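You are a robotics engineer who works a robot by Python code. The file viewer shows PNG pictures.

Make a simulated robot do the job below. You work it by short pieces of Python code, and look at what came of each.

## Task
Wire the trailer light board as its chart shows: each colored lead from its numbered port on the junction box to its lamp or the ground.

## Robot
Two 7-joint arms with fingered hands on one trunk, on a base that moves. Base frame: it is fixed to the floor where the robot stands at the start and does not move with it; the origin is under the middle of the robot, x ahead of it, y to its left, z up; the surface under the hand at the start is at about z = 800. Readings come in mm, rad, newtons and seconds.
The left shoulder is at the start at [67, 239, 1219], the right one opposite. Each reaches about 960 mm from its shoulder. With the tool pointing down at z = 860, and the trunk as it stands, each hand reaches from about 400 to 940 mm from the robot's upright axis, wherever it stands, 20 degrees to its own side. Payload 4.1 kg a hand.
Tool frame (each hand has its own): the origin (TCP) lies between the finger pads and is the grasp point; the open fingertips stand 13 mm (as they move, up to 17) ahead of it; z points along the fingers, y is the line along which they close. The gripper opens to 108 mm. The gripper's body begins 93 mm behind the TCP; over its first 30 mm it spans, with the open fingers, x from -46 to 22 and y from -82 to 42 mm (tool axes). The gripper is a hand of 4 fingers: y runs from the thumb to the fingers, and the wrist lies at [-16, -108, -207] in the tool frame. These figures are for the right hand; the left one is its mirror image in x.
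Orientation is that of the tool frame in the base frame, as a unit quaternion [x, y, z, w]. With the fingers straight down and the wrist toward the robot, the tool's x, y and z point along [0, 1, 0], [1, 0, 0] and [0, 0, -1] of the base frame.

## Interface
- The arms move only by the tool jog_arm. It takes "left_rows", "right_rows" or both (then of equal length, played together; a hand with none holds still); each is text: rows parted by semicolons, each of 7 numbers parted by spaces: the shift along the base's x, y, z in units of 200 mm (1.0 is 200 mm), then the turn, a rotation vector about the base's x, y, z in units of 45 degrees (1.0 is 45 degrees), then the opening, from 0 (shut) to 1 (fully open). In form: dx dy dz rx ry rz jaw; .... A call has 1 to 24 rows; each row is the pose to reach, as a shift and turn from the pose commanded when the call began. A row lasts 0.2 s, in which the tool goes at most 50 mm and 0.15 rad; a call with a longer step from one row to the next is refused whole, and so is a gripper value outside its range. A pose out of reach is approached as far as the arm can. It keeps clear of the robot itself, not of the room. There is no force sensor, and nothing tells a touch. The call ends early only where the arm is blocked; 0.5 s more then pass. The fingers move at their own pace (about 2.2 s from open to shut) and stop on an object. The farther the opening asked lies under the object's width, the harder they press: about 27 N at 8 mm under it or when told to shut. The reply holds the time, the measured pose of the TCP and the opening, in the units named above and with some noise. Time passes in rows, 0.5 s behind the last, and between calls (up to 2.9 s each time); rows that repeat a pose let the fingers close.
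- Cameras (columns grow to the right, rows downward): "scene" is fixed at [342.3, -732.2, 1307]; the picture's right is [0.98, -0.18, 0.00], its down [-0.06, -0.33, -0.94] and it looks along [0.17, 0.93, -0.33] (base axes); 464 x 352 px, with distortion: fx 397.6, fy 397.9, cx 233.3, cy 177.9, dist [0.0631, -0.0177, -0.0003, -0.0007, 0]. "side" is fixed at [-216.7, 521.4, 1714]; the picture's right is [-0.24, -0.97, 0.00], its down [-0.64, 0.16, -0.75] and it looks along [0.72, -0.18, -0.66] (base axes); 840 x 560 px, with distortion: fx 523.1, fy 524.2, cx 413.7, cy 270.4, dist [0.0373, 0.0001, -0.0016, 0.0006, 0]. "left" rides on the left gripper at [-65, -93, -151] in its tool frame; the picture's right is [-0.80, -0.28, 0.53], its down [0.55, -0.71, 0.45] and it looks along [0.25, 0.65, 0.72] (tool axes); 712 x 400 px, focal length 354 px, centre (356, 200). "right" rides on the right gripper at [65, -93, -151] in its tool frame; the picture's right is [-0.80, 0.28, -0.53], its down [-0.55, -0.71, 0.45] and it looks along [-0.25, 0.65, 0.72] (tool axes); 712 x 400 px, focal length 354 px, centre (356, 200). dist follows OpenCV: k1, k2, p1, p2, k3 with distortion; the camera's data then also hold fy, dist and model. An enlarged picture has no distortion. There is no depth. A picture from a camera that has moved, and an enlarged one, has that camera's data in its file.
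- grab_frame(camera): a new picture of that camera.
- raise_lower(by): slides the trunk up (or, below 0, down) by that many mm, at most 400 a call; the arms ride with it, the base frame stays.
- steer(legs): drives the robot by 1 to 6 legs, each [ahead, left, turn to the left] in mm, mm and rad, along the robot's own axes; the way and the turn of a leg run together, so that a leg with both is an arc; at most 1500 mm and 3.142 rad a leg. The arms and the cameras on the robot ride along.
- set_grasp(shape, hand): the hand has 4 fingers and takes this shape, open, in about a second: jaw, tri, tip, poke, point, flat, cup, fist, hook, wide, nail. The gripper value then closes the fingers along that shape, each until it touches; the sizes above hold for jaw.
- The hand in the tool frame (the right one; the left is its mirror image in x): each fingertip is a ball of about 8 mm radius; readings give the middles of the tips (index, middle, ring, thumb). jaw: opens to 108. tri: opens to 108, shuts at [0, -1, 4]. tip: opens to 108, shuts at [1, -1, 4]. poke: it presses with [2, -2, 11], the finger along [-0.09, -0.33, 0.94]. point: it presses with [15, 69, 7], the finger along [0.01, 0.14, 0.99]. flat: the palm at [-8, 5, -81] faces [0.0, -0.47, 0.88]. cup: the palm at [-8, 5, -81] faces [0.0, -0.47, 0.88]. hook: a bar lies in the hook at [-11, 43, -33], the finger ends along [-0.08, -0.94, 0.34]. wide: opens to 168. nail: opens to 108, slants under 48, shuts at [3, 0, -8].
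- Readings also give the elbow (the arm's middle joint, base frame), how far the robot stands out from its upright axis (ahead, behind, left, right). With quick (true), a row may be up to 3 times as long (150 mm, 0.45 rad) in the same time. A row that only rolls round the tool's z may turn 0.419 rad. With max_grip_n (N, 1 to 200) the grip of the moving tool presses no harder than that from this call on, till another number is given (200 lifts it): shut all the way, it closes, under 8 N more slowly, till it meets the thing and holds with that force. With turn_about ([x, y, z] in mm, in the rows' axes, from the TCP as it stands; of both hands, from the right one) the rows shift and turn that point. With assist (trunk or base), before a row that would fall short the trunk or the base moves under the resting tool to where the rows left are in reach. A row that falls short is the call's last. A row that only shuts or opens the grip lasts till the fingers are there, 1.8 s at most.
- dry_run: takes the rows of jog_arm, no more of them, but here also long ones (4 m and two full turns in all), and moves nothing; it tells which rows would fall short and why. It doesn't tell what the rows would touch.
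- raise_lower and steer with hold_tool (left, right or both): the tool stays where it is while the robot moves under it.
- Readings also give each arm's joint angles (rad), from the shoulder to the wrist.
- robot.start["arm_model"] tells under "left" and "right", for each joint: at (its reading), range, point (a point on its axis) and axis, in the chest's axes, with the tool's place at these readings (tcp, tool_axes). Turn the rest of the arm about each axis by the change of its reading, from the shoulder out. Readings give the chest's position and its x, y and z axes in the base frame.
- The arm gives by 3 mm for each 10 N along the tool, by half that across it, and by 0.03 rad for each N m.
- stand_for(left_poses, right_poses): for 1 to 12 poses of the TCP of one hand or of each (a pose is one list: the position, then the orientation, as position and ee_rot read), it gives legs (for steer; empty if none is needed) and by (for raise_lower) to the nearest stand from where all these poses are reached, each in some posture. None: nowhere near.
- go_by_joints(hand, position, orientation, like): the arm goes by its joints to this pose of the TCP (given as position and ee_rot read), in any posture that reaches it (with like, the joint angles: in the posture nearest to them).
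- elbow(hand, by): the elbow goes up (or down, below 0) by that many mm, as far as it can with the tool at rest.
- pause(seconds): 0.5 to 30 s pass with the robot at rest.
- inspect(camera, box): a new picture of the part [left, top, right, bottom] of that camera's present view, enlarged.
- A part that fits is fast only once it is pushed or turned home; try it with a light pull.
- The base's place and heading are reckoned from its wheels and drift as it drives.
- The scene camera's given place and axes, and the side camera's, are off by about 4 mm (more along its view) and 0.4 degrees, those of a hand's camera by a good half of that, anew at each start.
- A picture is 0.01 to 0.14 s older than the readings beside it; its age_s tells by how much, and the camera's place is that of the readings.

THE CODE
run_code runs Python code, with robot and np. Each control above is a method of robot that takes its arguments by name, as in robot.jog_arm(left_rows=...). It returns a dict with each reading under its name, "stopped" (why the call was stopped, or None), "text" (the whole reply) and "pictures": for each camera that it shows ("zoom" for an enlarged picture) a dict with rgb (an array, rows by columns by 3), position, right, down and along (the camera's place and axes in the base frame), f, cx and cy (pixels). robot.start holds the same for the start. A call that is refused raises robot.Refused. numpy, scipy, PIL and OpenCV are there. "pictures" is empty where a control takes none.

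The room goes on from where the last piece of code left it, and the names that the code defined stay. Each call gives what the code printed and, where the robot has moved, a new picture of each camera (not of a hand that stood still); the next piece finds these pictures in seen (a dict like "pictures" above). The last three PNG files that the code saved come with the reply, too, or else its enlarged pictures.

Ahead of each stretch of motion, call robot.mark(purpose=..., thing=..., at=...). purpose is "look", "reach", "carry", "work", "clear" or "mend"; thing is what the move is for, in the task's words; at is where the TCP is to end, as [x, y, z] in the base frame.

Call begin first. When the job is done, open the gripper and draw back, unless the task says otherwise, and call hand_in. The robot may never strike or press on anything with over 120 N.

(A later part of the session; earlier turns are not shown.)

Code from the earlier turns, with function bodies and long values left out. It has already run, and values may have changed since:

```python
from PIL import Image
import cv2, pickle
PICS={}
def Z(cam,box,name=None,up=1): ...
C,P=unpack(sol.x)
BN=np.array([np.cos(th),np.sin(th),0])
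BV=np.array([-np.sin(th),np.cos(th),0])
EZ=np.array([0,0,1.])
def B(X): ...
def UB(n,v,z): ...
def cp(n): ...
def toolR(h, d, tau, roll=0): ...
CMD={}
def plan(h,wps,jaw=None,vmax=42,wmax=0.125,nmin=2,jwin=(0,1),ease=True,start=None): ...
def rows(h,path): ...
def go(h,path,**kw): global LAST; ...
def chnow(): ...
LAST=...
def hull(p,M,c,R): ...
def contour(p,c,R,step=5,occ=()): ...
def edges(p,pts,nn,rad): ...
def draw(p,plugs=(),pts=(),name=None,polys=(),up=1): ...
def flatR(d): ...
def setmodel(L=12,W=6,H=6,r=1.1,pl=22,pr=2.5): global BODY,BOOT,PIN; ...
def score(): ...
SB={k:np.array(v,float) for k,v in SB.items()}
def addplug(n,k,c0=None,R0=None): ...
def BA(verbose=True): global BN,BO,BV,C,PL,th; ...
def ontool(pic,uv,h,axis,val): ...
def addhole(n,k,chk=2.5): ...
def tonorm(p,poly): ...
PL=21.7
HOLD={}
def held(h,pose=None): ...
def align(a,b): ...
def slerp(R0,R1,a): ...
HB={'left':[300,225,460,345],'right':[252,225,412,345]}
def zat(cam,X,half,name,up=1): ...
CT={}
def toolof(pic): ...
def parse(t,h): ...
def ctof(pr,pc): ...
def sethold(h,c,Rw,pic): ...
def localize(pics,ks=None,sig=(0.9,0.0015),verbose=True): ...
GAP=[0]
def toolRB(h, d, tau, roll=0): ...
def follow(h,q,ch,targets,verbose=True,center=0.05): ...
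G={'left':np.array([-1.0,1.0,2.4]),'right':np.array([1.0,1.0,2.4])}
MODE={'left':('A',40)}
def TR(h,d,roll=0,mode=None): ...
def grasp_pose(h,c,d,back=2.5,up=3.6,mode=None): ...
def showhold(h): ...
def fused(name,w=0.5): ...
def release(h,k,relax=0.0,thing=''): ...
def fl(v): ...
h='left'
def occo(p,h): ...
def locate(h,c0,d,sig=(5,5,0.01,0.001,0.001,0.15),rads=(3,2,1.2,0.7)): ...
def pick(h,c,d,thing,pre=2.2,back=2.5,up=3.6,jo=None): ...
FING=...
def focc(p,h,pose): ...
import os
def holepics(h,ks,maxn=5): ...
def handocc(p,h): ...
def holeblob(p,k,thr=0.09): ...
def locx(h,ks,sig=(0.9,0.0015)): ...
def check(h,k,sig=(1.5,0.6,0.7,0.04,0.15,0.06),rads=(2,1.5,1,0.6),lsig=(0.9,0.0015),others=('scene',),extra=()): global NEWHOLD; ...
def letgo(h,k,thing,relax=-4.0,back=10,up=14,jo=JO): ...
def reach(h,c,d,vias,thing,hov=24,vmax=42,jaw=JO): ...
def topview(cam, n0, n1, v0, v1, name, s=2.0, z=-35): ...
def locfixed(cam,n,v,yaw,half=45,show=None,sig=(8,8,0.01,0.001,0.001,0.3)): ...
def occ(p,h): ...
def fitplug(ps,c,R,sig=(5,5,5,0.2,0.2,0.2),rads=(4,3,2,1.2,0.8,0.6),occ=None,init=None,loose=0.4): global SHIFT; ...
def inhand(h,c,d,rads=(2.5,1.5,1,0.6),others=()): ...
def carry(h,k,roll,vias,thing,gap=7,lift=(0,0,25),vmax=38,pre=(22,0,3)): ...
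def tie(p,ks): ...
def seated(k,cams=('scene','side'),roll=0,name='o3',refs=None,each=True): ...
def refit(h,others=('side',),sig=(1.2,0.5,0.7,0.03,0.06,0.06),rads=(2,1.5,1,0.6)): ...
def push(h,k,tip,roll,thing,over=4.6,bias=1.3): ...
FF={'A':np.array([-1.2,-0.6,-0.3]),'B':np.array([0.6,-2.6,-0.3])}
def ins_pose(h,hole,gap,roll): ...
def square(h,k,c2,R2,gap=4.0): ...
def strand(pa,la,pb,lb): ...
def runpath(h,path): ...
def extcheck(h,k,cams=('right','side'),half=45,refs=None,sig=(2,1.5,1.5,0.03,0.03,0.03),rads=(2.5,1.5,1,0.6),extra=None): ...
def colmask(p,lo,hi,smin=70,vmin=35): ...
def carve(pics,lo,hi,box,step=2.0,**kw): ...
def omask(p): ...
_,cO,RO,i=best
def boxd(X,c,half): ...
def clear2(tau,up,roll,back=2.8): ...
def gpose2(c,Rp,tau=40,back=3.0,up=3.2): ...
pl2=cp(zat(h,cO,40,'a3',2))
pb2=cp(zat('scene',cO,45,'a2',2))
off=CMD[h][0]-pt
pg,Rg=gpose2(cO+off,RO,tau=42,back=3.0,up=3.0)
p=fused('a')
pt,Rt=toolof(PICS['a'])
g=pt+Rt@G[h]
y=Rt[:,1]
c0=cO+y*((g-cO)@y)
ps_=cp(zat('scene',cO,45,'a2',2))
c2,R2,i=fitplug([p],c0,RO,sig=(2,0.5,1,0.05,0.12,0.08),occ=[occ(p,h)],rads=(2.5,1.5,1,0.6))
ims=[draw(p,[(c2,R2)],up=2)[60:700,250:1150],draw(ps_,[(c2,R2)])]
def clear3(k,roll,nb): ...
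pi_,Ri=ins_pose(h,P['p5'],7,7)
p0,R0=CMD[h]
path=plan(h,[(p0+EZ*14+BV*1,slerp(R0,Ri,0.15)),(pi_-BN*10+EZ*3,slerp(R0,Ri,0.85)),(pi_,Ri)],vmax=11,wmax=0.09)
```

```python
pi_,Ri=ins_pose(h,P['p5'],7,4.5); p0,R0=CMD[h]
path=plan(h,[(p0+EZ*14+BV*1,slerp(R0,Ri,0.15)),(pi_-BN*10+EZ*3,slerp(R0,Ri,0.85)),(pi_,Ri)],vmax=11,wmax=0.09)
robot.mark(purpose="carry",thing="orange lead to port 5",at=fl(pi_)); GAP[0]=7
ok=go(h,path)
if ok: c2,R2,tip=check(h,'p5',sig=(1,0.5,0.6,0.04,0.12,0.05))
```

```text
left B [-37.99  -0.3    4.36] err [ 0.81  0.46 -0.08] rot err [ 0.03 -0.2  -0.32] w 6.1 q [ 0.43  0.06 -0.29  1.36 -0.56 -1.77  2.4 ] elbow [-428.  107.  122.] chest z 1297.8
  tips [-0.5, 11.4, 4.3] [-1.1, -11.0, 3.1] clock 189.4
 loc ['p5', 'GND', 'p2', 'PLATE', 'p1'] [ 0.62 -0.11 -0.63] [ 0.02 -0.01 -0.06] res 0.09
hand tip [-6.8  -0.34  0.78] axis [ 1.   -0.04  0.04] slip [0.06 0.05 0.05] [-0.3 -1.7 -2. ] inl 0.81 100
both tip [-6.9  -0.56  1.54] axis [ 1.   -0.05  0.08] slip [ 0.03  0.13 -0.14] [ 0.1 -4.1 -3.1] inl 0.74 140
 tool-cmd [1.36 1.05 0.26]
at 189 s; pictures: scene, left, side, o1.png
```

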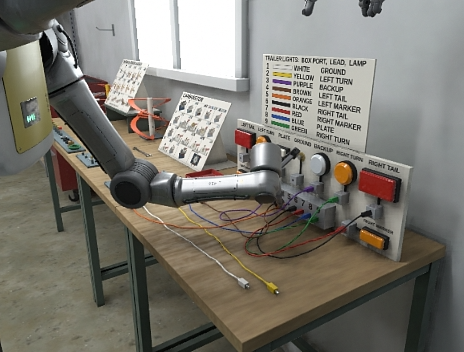

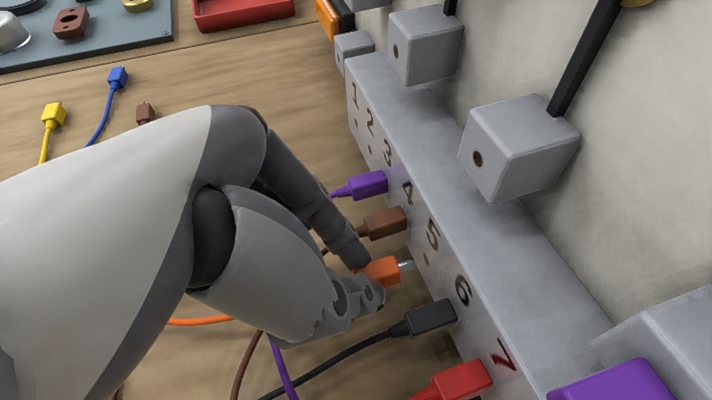

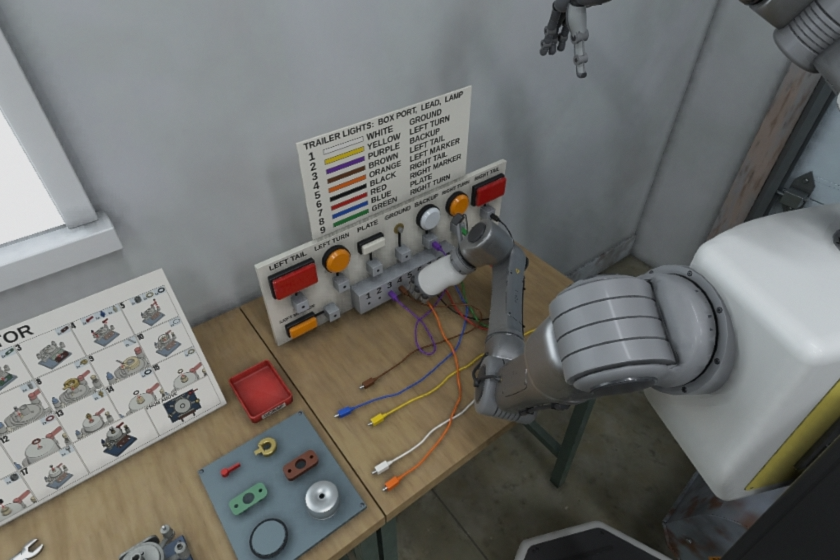

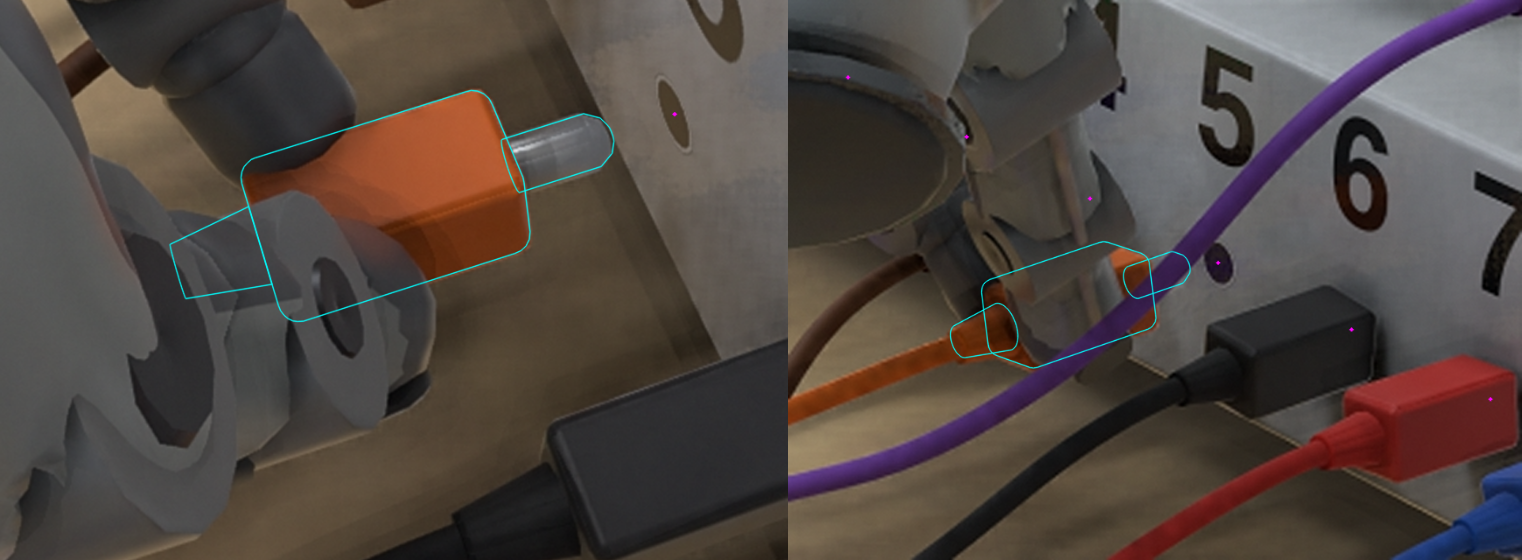

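```python
ax=BN-0.045*BV+0.06*EZ; ax/=np.linalg.norm(ax); R2m=align(R2[:,0],ax)@R2; c2m=P['p5']-6.85*BN-0.45*BV+1.1*EZ-ax*PL
HOLD[h]=NEWHOLD
ok=square(h,'p5',c2m,R2m,gap=4.0)
c2,R2,tip=check(h,'p5',sig=(1,0.5,0.6,0.04,0.06,0.04))
```

```text
left B [-35.68  -3.33   6.36] err [-0.04 -1.59  1.11] rot err [ 0.06 -0.16 -0.06] w 6.1 q [ 0.48  0.04 -0.25  1.3  -0.54 -1.82  2.39] elbow [-417.   93.  130.] chest z 1297.8
  tips [-0.5, 11.4, 4.3] [-1.1, -11.0, 3.1] clock 190.3
 loc ['p5', 'GND', 'p2', 'PLATE', 'p1'] [1.02 0.51 0.49] [-0.01 -0.   -0.07] res 0.09
hand tip [-4.49 -0.54  0.18] axis [ 1.   -0.    0.01] slip [0.06 0.03 0.  ] [0.  0.8 0.1] inl 0.79 101
both tip [-4.48 -0.45 -0.01] axis [ 1.   -0.    0.01] slip [ 0.07  0.21 -0.26] [-0.9  0.6 -0.1] inl 0.73 131
 tool-cmd [0.79 0.58 0.2 ]
at 190 s; pictures: scene, left, side, o1.png
```

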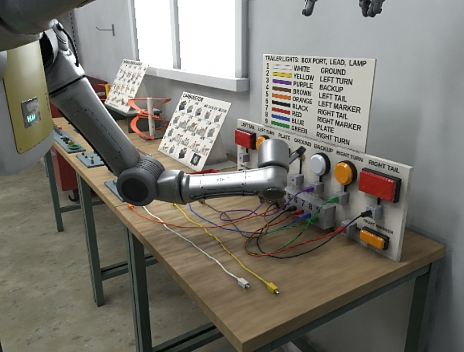

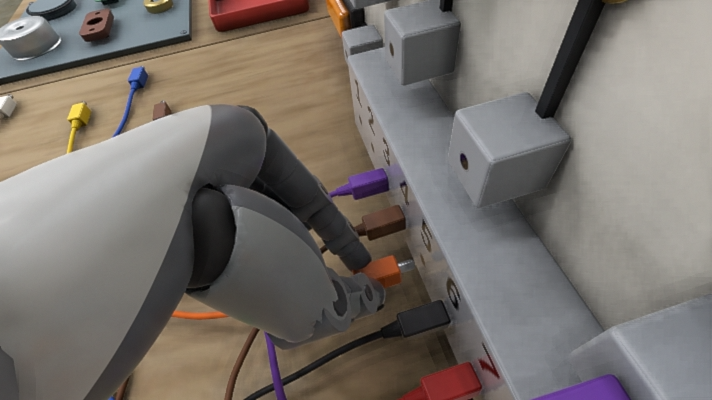

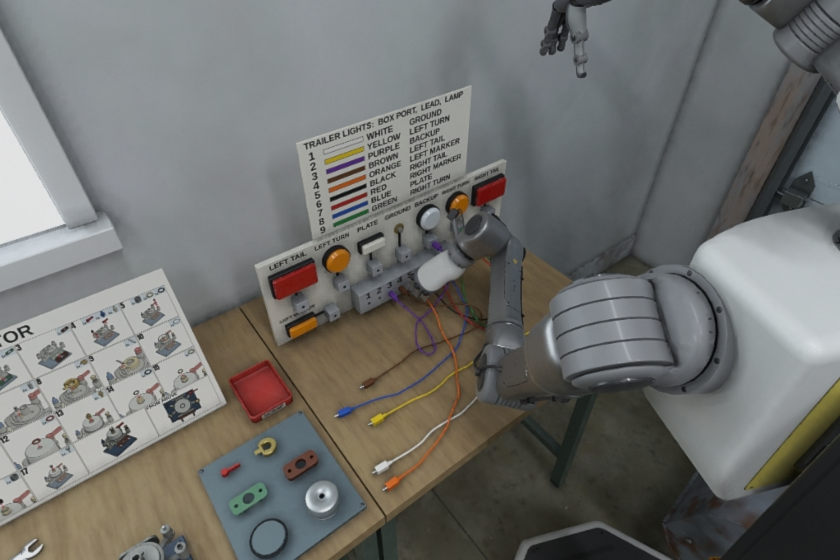

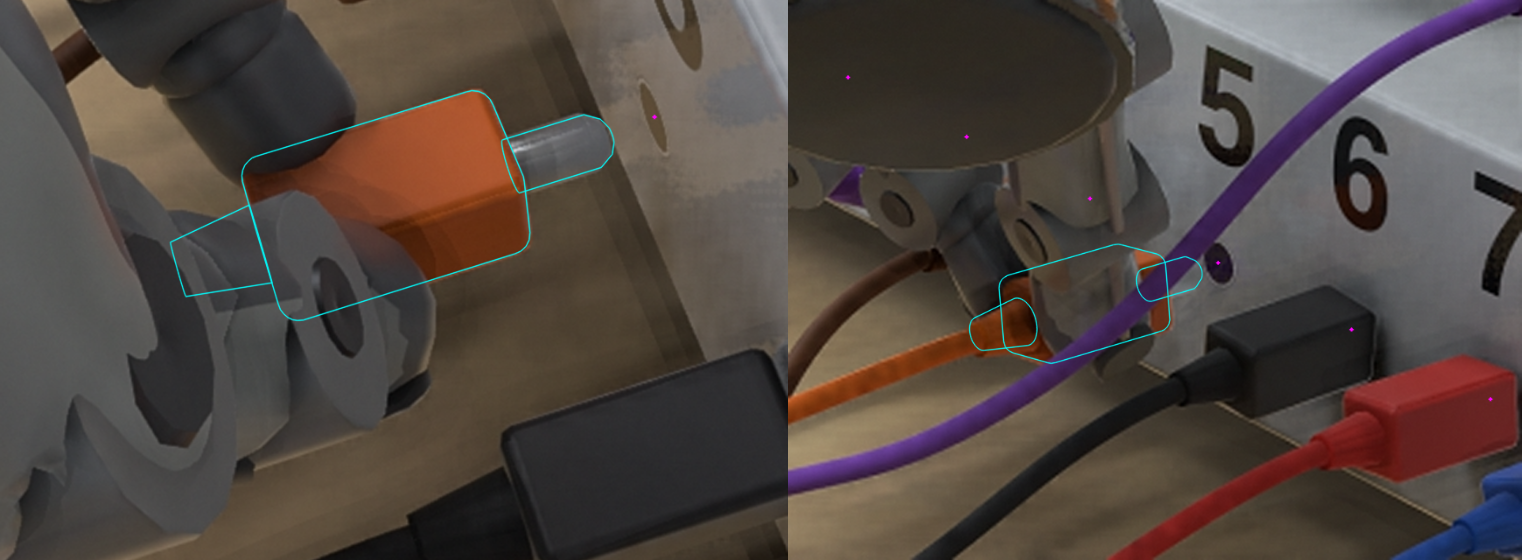

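```python
HOLD[h]=NEWHOLD
ok=push(h,'p5',tip,4.5,"orange plug into port 5",over=4.4,bias=1.1)
c2,R2,tip=check(h,'p5',sig=(2,0.6,0.7,0.04,0.1,0.06))
```

```text
left B [-21.43  -1.95   5.16] err [-4.66 -0.58  1.  ] rot err [ 0.01  0.08 -0.08] w 6.0 q [ 0.52  0.05 -0.24  1.24 -0.52 -1.8   2.39] elbow [-403.   89.  140.] chest z 1298.2
  tips [-0.5, 11.4, 4.3] [-1.1, -11.0, 3.1] clock 192.0
 loc ['GND', 'p2', 'PLATE', 'p1', 'LMARK'] [ 0.78 -0.56 -0.62] [-0.03 -0.01 -0.03] res 0.31
hand tip [ 9.72  0.17 -0.28] axis [ 1.   -0.    0.02] slip [-0.94  0.1   0.15] [-0.9 -0.9 -0.1] inl 0.92 62
both tip [9.71 0.14 0.07] axis [1.   0.   0.03] slip [-0.95 -0.01  0.25] [-0.5 -1.6  0. ] inl 0.86 97
 tool-cmd [-2.92  0.64  0.7 ]
at 192 s; pictures: scene, left, side, o1.png
```

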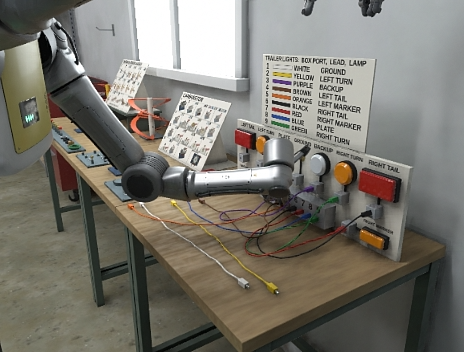

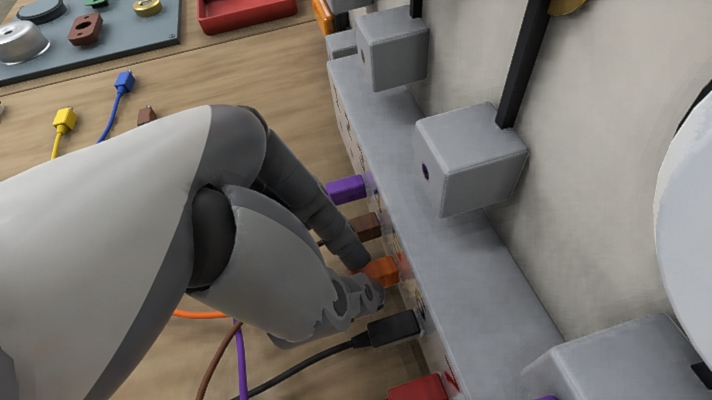

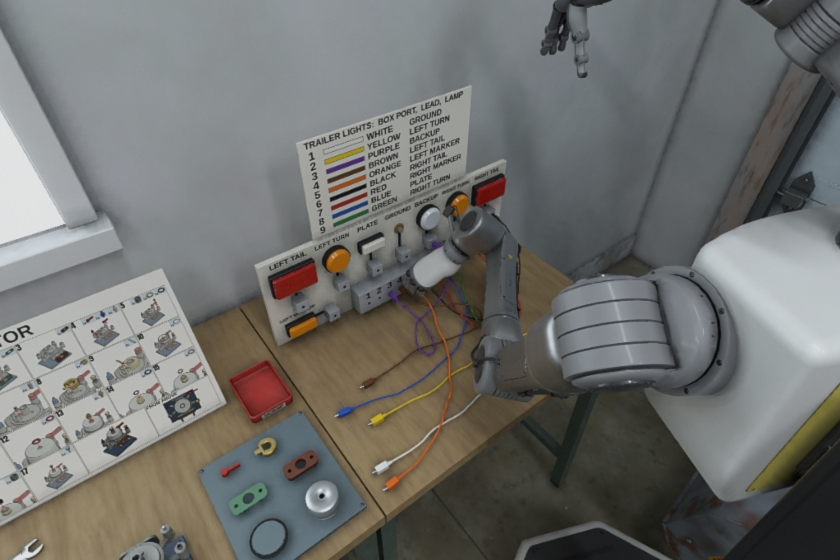

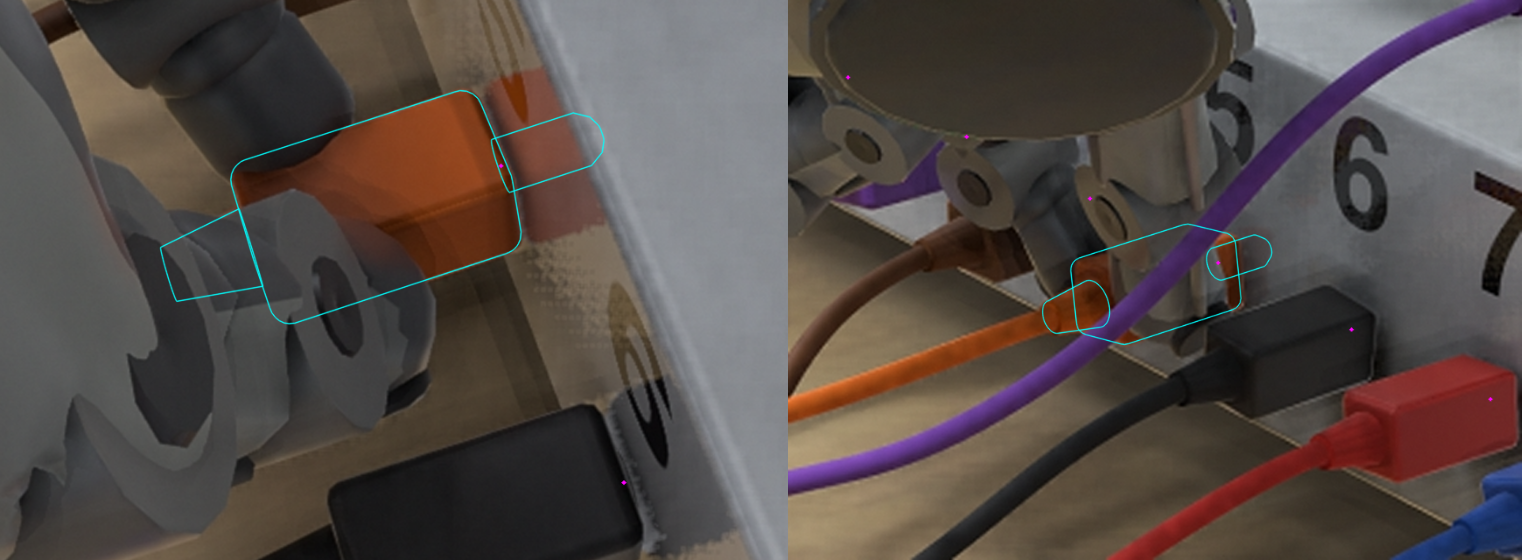

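```python
ok=letgo(h,'p5',"orange plug in port 5",relax=-4.6,back=6,up=20,jo=0.17)
Z(h,[300,190,500,350],'a1')
c,d=locfixed('side',-374,324,90,show='o1')
topview('side',-420,20,-100,420,'t1',s=2.0)
```

```text
left B [-37.26   0.91  21.96] err [-0.96  1.02 -0.05] rot err [ 0.06 -0.16 -0.06] w 19.8 q [ 0.48  0.05 -0.26  1.34 -0.53 -1.86  2.37] elbow [-415.   97.  135.] chest z 1297.8
  tips [-0.5, 20.3, 4.8] [1.2, -17.3, 3.7] clock 194.3
plug [-375.29  319.98  -33.  ] yaw 93.0 inl 0.78
at 194 s; pictures: scene, left, side, a1.png, o1.png, t1.png
```

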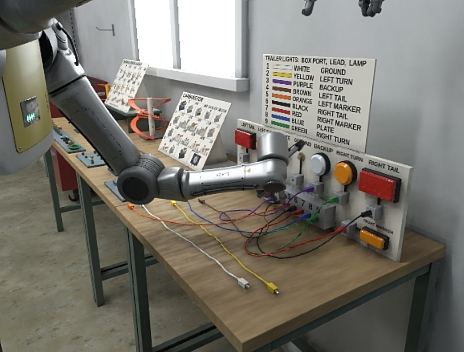

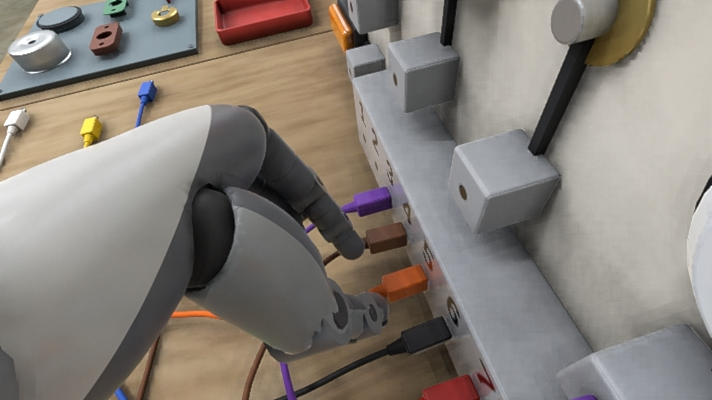

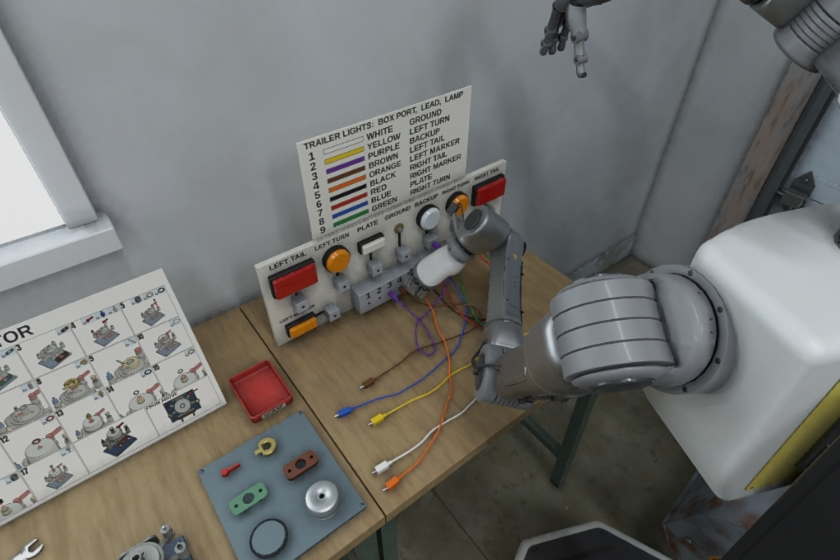

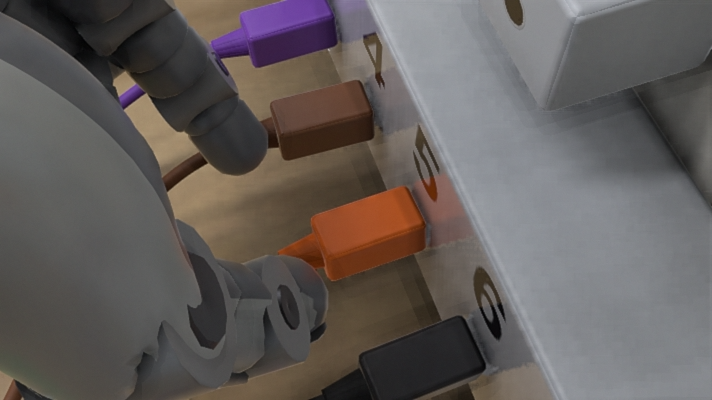

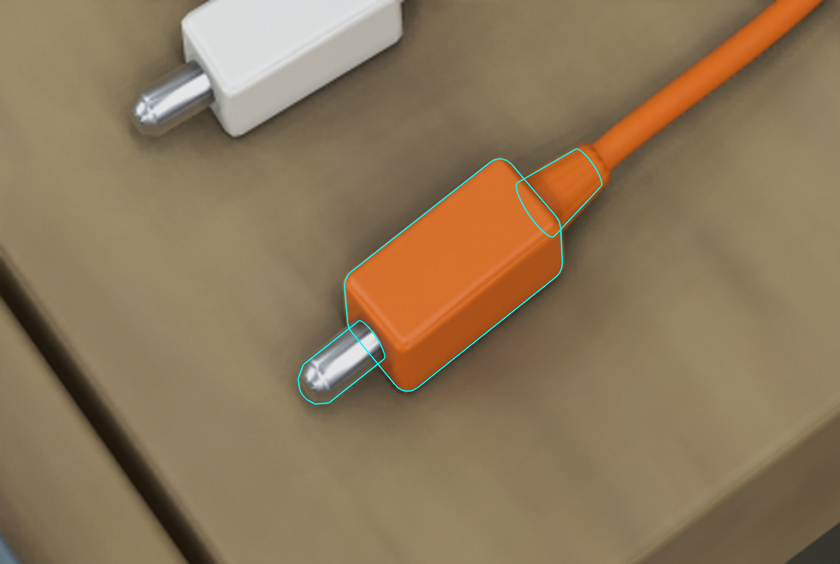

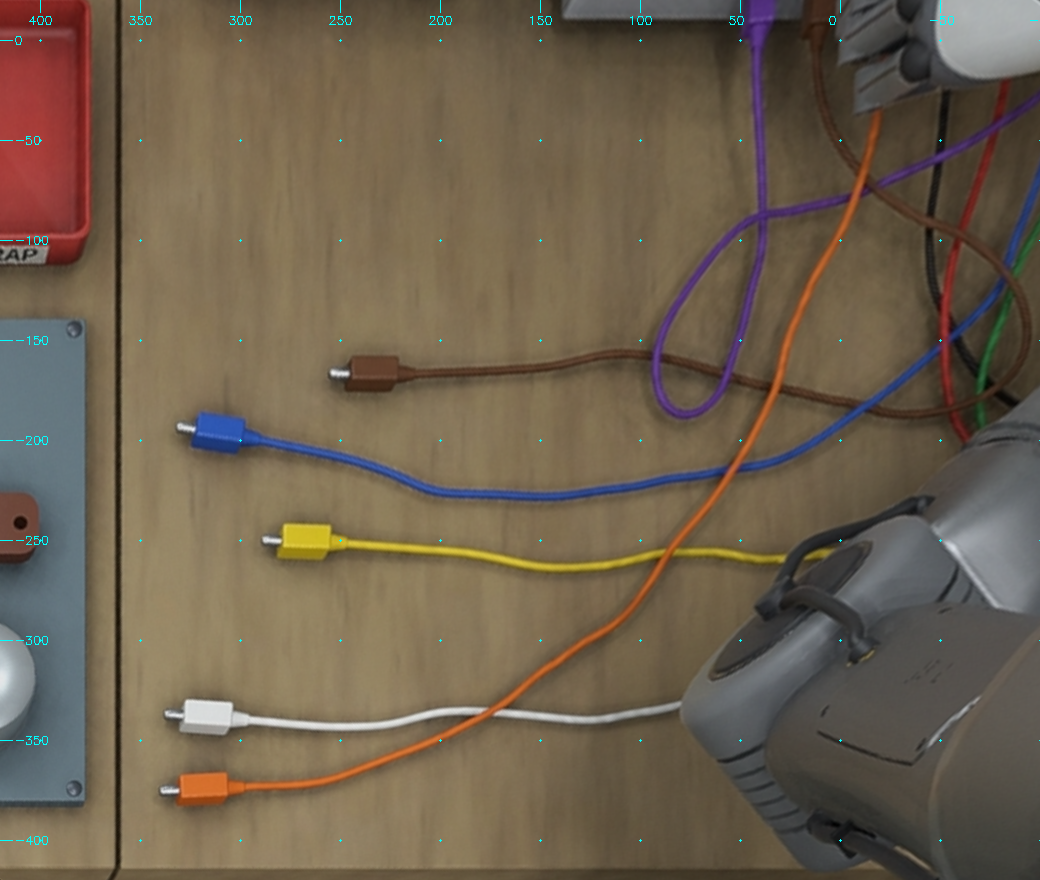

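```python
MODE[h]=('B',45)
pg,Rg=grasp_pose(h,c,d); p0,R0=CMD[h]
q=np.array(LAST['left_joint angles']); ch=chnow()
Rm=toolR(h,-BV,10); Rm2=toolR(h,-BV,-20)
vias=[(-60,3,65,slerp(R0,Rm,0.06)),(-190,110,105,Rm),(-300,235,85,Rm2),(-368,305,30,0.97)]
T=[('v%d'%i,UB(*v[:3]),slerp(R0,Rg,v[3]) if np.isscalar(v[3]) else v[3]) for i,v in enumerate(vias)]+[('g',pg,Rg)]
Ri=TR(h,BN,0)
cv=[(-350,315,40,0.1),(-240,290,100,0.5),(-120,235,80,0.9),(-45,205,12,1),(-5,205,6,1)]
T+=[('c%d'%i,UB(*v[:3]),slerp(Rg,Ri,v[3])) for i,v in enumerate(cv)]
follow(h,q,ch,T)
r=robot.dry_run(left_rows=rows(h,[(t[1],t[2],0.17) for t in T])); print(r['text'])
```

```text
v0 err 0 mg 0.15 [ 0.45 -0.11 -0.06  1.49 -0.78 -1.81  2.05] elbow [-449.   51.  127.]
v1 err 0 mg 0.13 [-0.03  0.38 -0.08  2.38  0.14 -1.67  0.73] elbow [-532.  299.  102.]
v2 err 10 mg 0.0 [-0.34  0.47 -0.26  2.51 -0.31 -1.76  0.55] elbow [-637.  370.  128.]
v3 err 0 mg 0.0 [-0.59  0.24 -0.28  2.29 -0.86 -1.51  0.43] elbow [-759.  318.  135.]
g err 0 mg 0.24 [-0.64  0.22 -0.25  2.13 -0.89 -1.33  0.51] elbow [-780.  314.  143.]
c0 err 0 mg 0.18 [-0.63  0.29 -0.23  2.33 -0.77 -1.35  0.28] elbow [-768.  340.  149.]
c1 err 0 mg 0.08 [-0.6   0.78 -0.14  2.43 -0.25 -1.02  0.08] elbow [-670.  480.  229.]
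c2 err 0 mg 0.11 [-0.34  1.28 -0.34  2.08  0.1  -0.3  -0.03] elbow [-512.  532.  343.]
c3 err 0 mg 0.48 [ 0.07  1.25 -0.75  1.72  0.21 -0.04 -0.14] elbow [-427.  490.  321.]
c4 err 0 mg 0.81 [ 0.22  1.24 -0.88  1.59  0.26  0.03 -0.14] elbow [-395.  471.  324.]
every row is in reach
left fingertips at the last pose, as now bent (base frame): [[622.0, 476.0, 841.0], [582.0, 486.0, 887.0], [587.0, 491.0, 907.0], [607.0, 511.0, 844.0]]
at 194 s; pictures: scene, side
```

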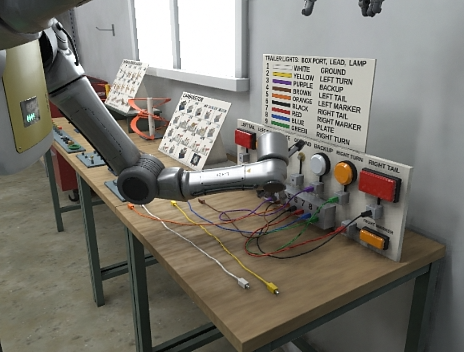

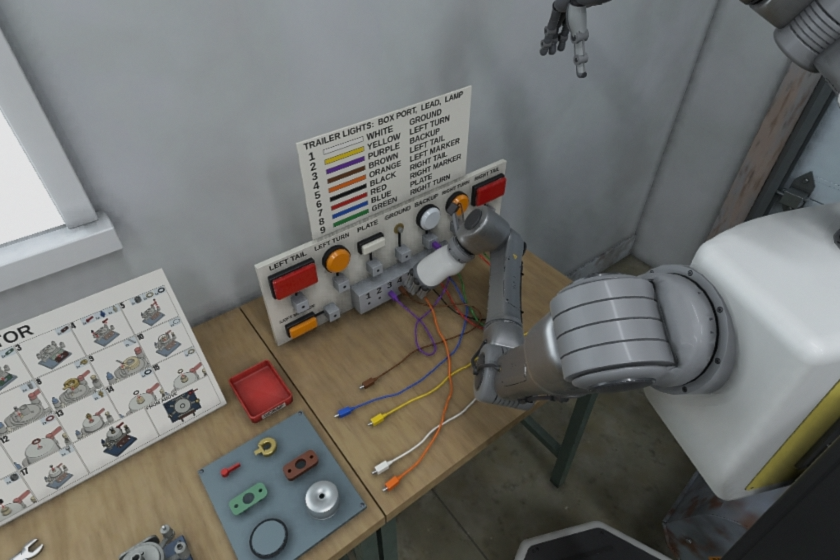

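```python
Rm2=toolR(h,-BV,-24)
vias=[(-56,5,56,slerp(R0,Rm,0.06)),(-160,115,62,Rm),(-262,235,42,Rm2),(-358,305,12,0.98)]
T=[('v%d'%i,UB(*v[:3]),slerp(R0,Rg,v[3]) if np.isscalar(v[3]) else v[3]) for i,v in enumerate(vias)]+[('g',pg,Rg)]
cv=[(-345,315,20,0.05),(-230,290,70,0.35),(-120,235,65,0.85),(-45,205,12,1),(-5,205,6,1)]
T+=[('c%d'%i,UB(*v[:3]),slerp(Rg,Ri,v[3])) for i,v in enumerate(cv)]
follow(h,q,ch,T)
```

```text
v0 err 0 mg 0.16 [ 0.45 -0.09 -0.06  1.46 -0.77 -1.8   2.07] elbow [-448.   55.  126.]
v1 err 0 mg 0.27 [-0.05  0.46 -0.13  2.23  0.17 -1.48  0.79] elbow [-528.  326.  113.]
v2 err 0 mg 0.17 [-0.28  0.56 -0.34  2.34 -0.31 -1.68  0.67] elbow [-602.  388.  138.]
v3 err 0 mg 0.18 [-0.55  0.34 -0.33  2.23 -0.82 -1.55  0.53] elbow [-735.  348.  139.]
g err 0 mg 0.29 [-0.64  0.26 -0.28  2.13 -0.88 -1.36  0.54] elbow [-773.  328.  146.]
c0 err 0 mg 0.26 [-0.59  0.27 -0.23  2.25 -0.8  -1.39  0.34] elbow [-755.  327.  137.]
c1 err 0 mg 0.19 [-0.45  0.54 -0.16  2.33 -0.39 -1.21  0.05] elbow [-665.  405.  155.]
c2 err 0 mg 0.2 [-0.34  1.13 -0.29  2.09  0.17 -0.43 -0.16] elbow [-532.  518.  296.]
c3 err 0 mg 0.46 [ 0.06  1.24 -0.72  1.75  0.36 -0.07 -0.31] elbow [-429.  490.  319.]
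c4 err 0 mg 0.78 [ 0.22  1.24 -0.87  1.62  0.43 -0.   -0.31] elbow [-395.  472.  325.]
at 194 s; pictures: none, as the robot has not moved
```

```python
ok=reach(h,c,d,vias,"orange lead's left plug",jaw=0.18)
if ok:
    cs,ds=c.copy(),d.copy()
    c,d=locate(h,c,d)
    zat('side',cs,70,'a2')
```

```text
left B [-374.04  313.96   -2.14] err [1.86 1.51 0.86] rot err [-0.01  0.26  0.05] w 20.2 q [-0.48  0.74 -0.66  2.25 -0.67 -1.79  0.92] elbow [-653.  458.  192.] chest z 1297.9
  tips [-1.3, 17.5, 4.4] [1.2, -17.3, 3.7] clock 200.3
plug [-374.6   318.82  -33.  ] yaw 92.9 moved [-1.19 -0.63] inl 0.72 118 cmd-tool [ 0.09 -0.66  1.09]
at 200 s; pictures: scene, left, side, a.png, o1.png, a2.png
```

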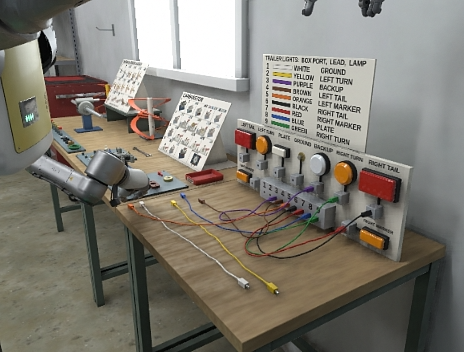

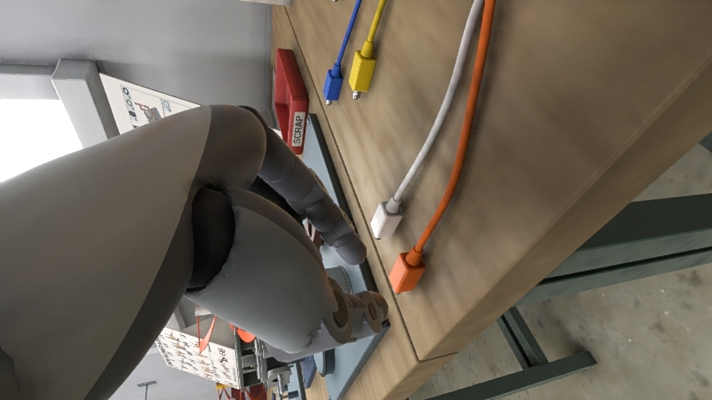

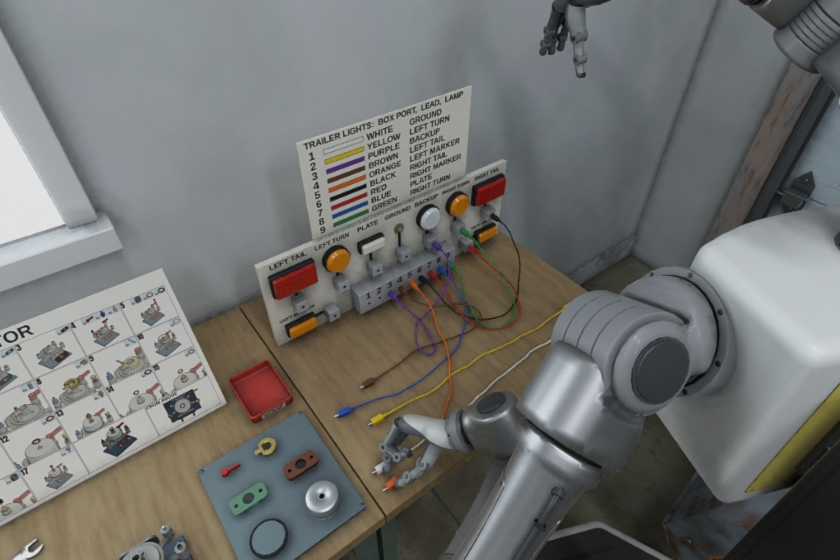

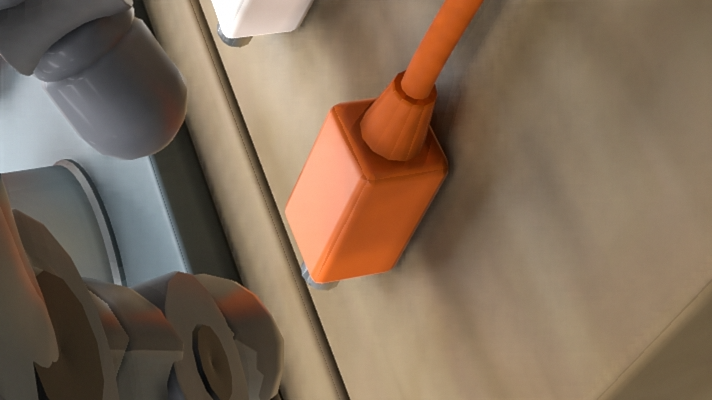

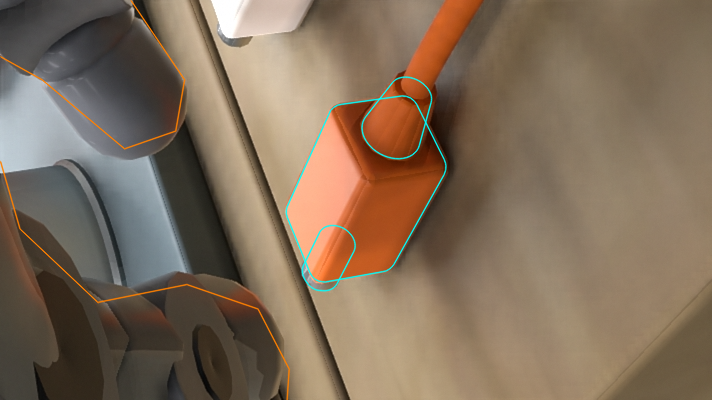

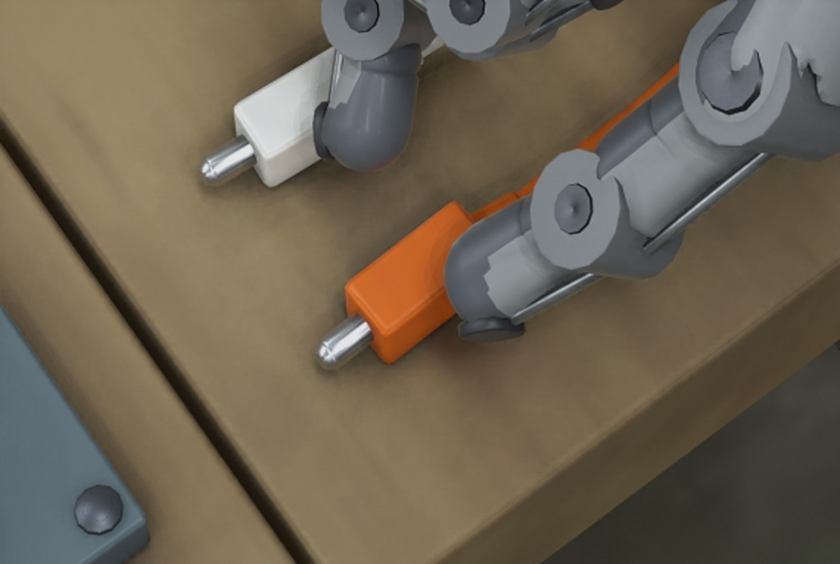

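```python
c=(c+cs)/2; d=(d+ds)/np.linalg.norm(d+ds)
pg,Rg=pick(h,c,d,"orange lead's left plug",pre=1.8,back=4.5,up=3.3,jo=0.175)
inhand(h,c,d,others=('side',))
def above(h):
    t=np.array(LAST[h+'_fingertips']); m=(t[0]+t[3])/2; x=HOLD[h][1].T@(m-HOLD[h][0]); print(' tips in plug frame (along, across, above)',x.round(1),'gap',round(t[0][1]-t[3][1],1))
above(h)
```

```text
left B [-375.26  314.14  -26.74] err [0.36 0.61 0.56] rot err [-0.1  0.2 -0. ] w 15.4 q [-0.48  0.72 -0.68  2.17 -0.68 -1.74  0.95] elbow [-657.  452.  190.] chest z 1297.9
  tips [-1.1, 10.7, 2.6] [-1.8, -9.7, 1.9] clock 202.2
 hold: centre [ 3.7  -1.58 -4.  ] tip [25.34 -0.06 -3.54] rpy [ 0.59 -1.18  4.01]
 fit [-1.71 -0.58  0.3 ] shift [-1.33  1.03 -0.63] inl 0.71 180
 tips in plug frame (along, across, above) [-3.   1.3  1.4] gap 20.4
at 202 s; pictures: scene, left, side, o2.png
```

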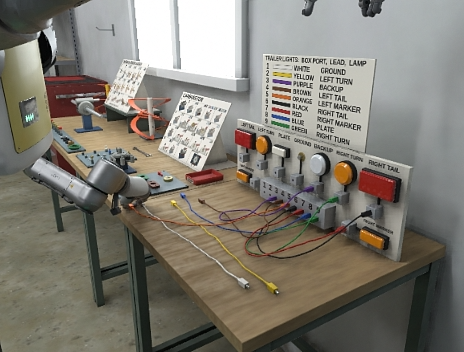

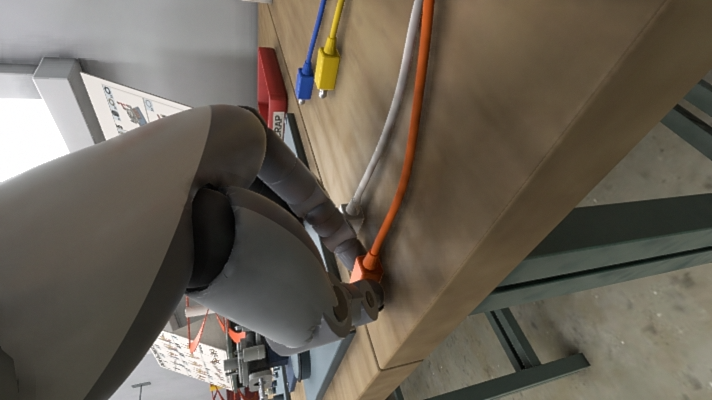

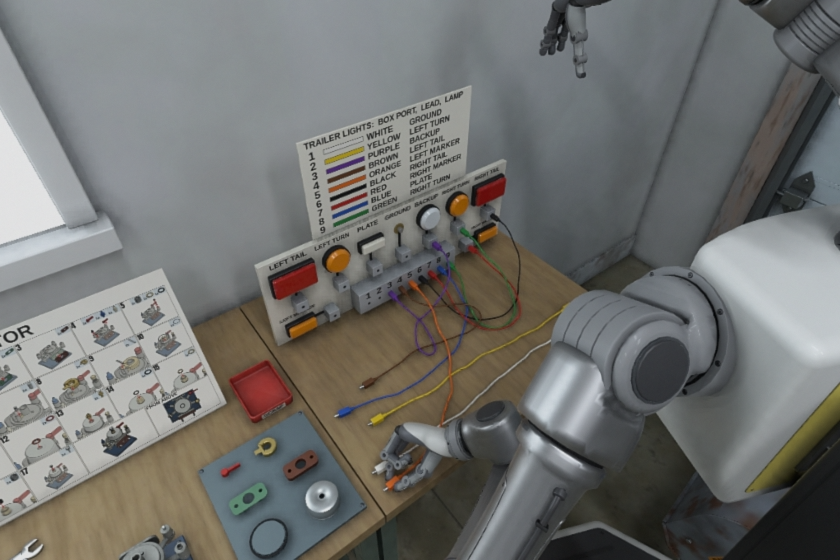

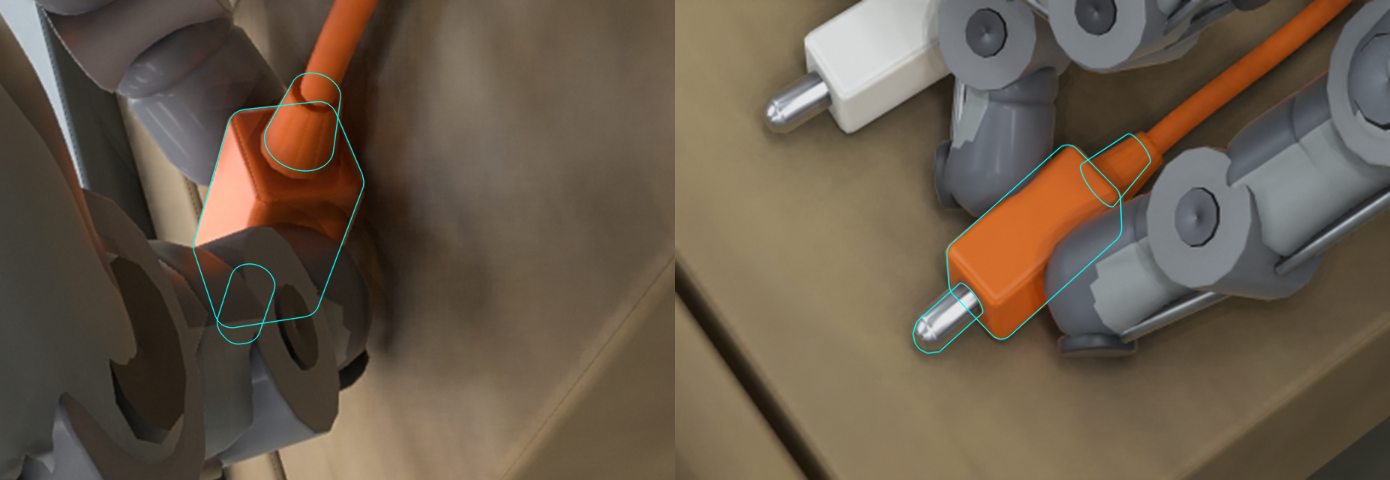

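```python
pi_,Ri=ins_pose(h,P['LMARK'],8,0); p0,R0=CMD[h]
wps=[(p0+EZ*20+BN*2,R0),(UB(-335,308,35),slerp(R0,Ri,0.07)),(UB(-235,285,80),slerp(R0,Ri,0.3))]
path=plan(h,wps,vmax=36); print(len(path))
robot.mark(purpose="carry",thing="orange lead to the left marker lamp",at=fl(pi_))
ok=runpath(h,path)
refit(h); above(h)
```

```text
8
left B [-234.38  283.1    81.36] err [ 0.62 -1.9   1.36] rot err [-0.07  0.15 -0.11] w 10.6 q [-0.36  1.   -0.5   2.38 -0.39 -1.45  0.59] elbow [-561.  501.  251.] chest z 1298.9
  tips [-3.4, 11.4, 3.6] [-1.8, -9.7, 1.9] clock 204.3
 hold: centre [ 4.23 -1.48 -4.68] tip [25.89 -0.47 -3.97] rpy [ 2.08 -1.82  2.71]
 fit [ 0.52  0.05 -0.69] shift [-0.27  0.96 -0.25] inl 0.84 165
 tips in plug frame (along, across, above) [-4.1  0.9  1. ] gap 21.1
at 205 s; pictures: scene, left, side, o2.png
```

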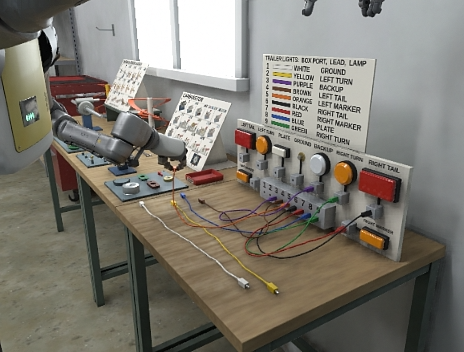

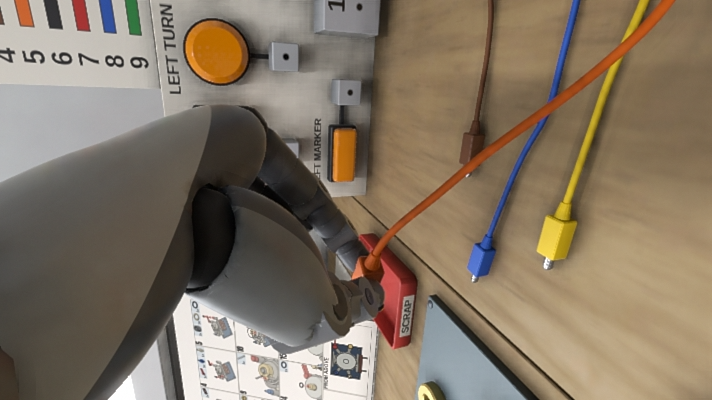

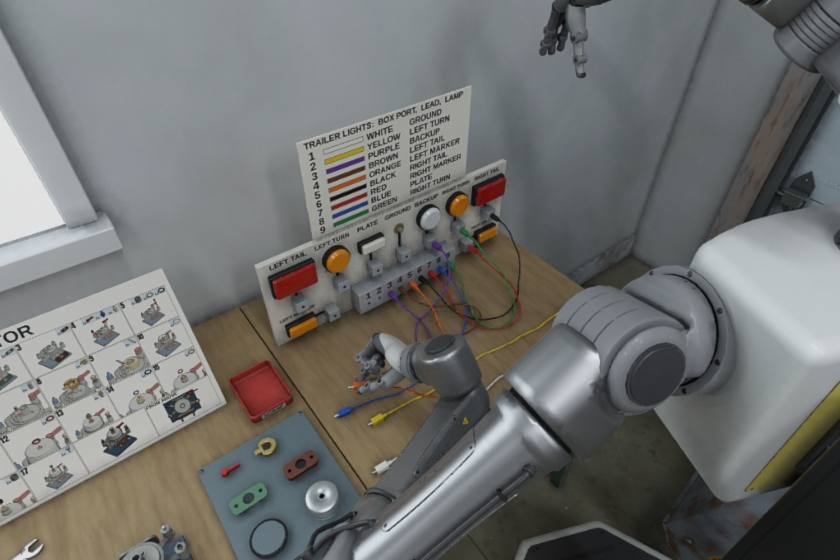

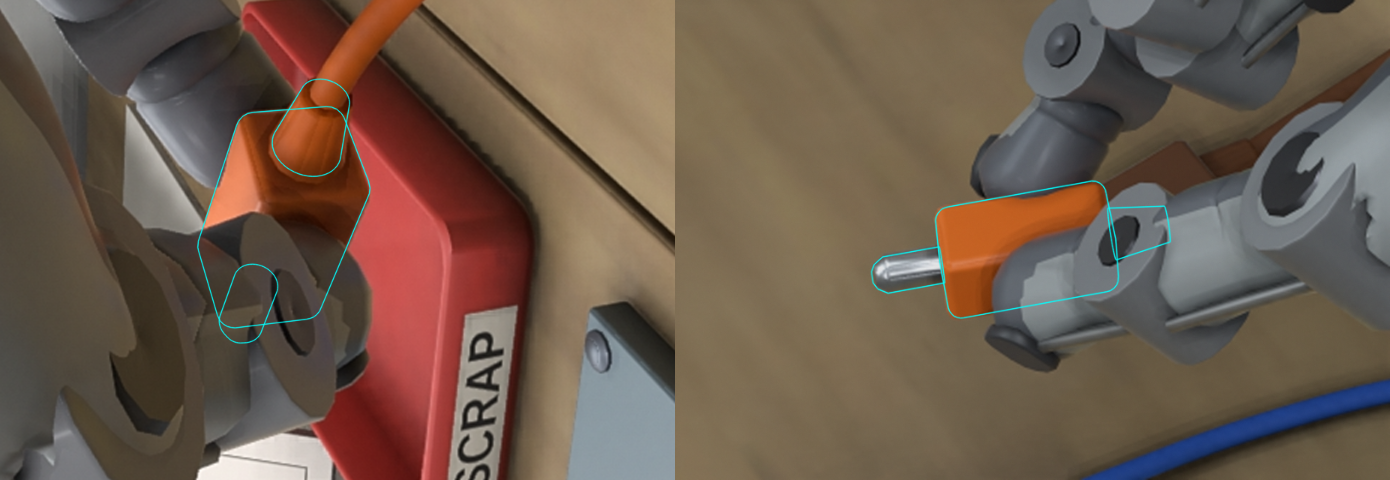

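```python
pi_,Ri=ins_pose(h,P['LMARK'],8,0); p0,R0=CMD[h]
wps=[(UB(-125,230,62),slerp(R0,Ri,0.8)),(pi_-BN*22+EZ*6,Ri),(pi_,Ri)]
path=plan(h,wps,vmax=34); print(len(path)); GAP[0]=8
robot.mark(purpose="carry",thing="orange lead to the left marker lamp",at=fl(pi_))
ok=runpath(h,path)
if ok: c2,R2,tip=check(h,'LMARK',sig=(1,0.5,0.6,0.04,0.1,0.05),others=('side','scene'))
```

```text
14
left B [-21.89 203.82   5.16] err [-0.79 -0.25 -1.35] rot err [ 0.06 -0.13 -0.07] w 10.3 q [ 0.19  1.25 -0.87  1.53 -0.18  0.14  0.29] elbow [-402.  478.  323.] chest z 1300.6
  tips [-0.8, 11.1, 4.7] [-1.8, -9.7, 1.9] clock 207.9
 no holes
hand tip [-8.59 -2.05 -3.1 ] axis [ 1.  0. -0.] slip [-0.13 -0.17  0.1 ] [1.2 0.5 0.4] inl 0.79 67
both tip [-9.01 -2.58 -1.78] axis [ 1.   -0.03  0.03] slip [-0.53 -0.01  0.64] [ 0.7 -1.6 -1.3] inl 0.55 191
 tool-cmd [-1.07  0.62 -2.81]
at 208 s; pictures: scene, left, side
```

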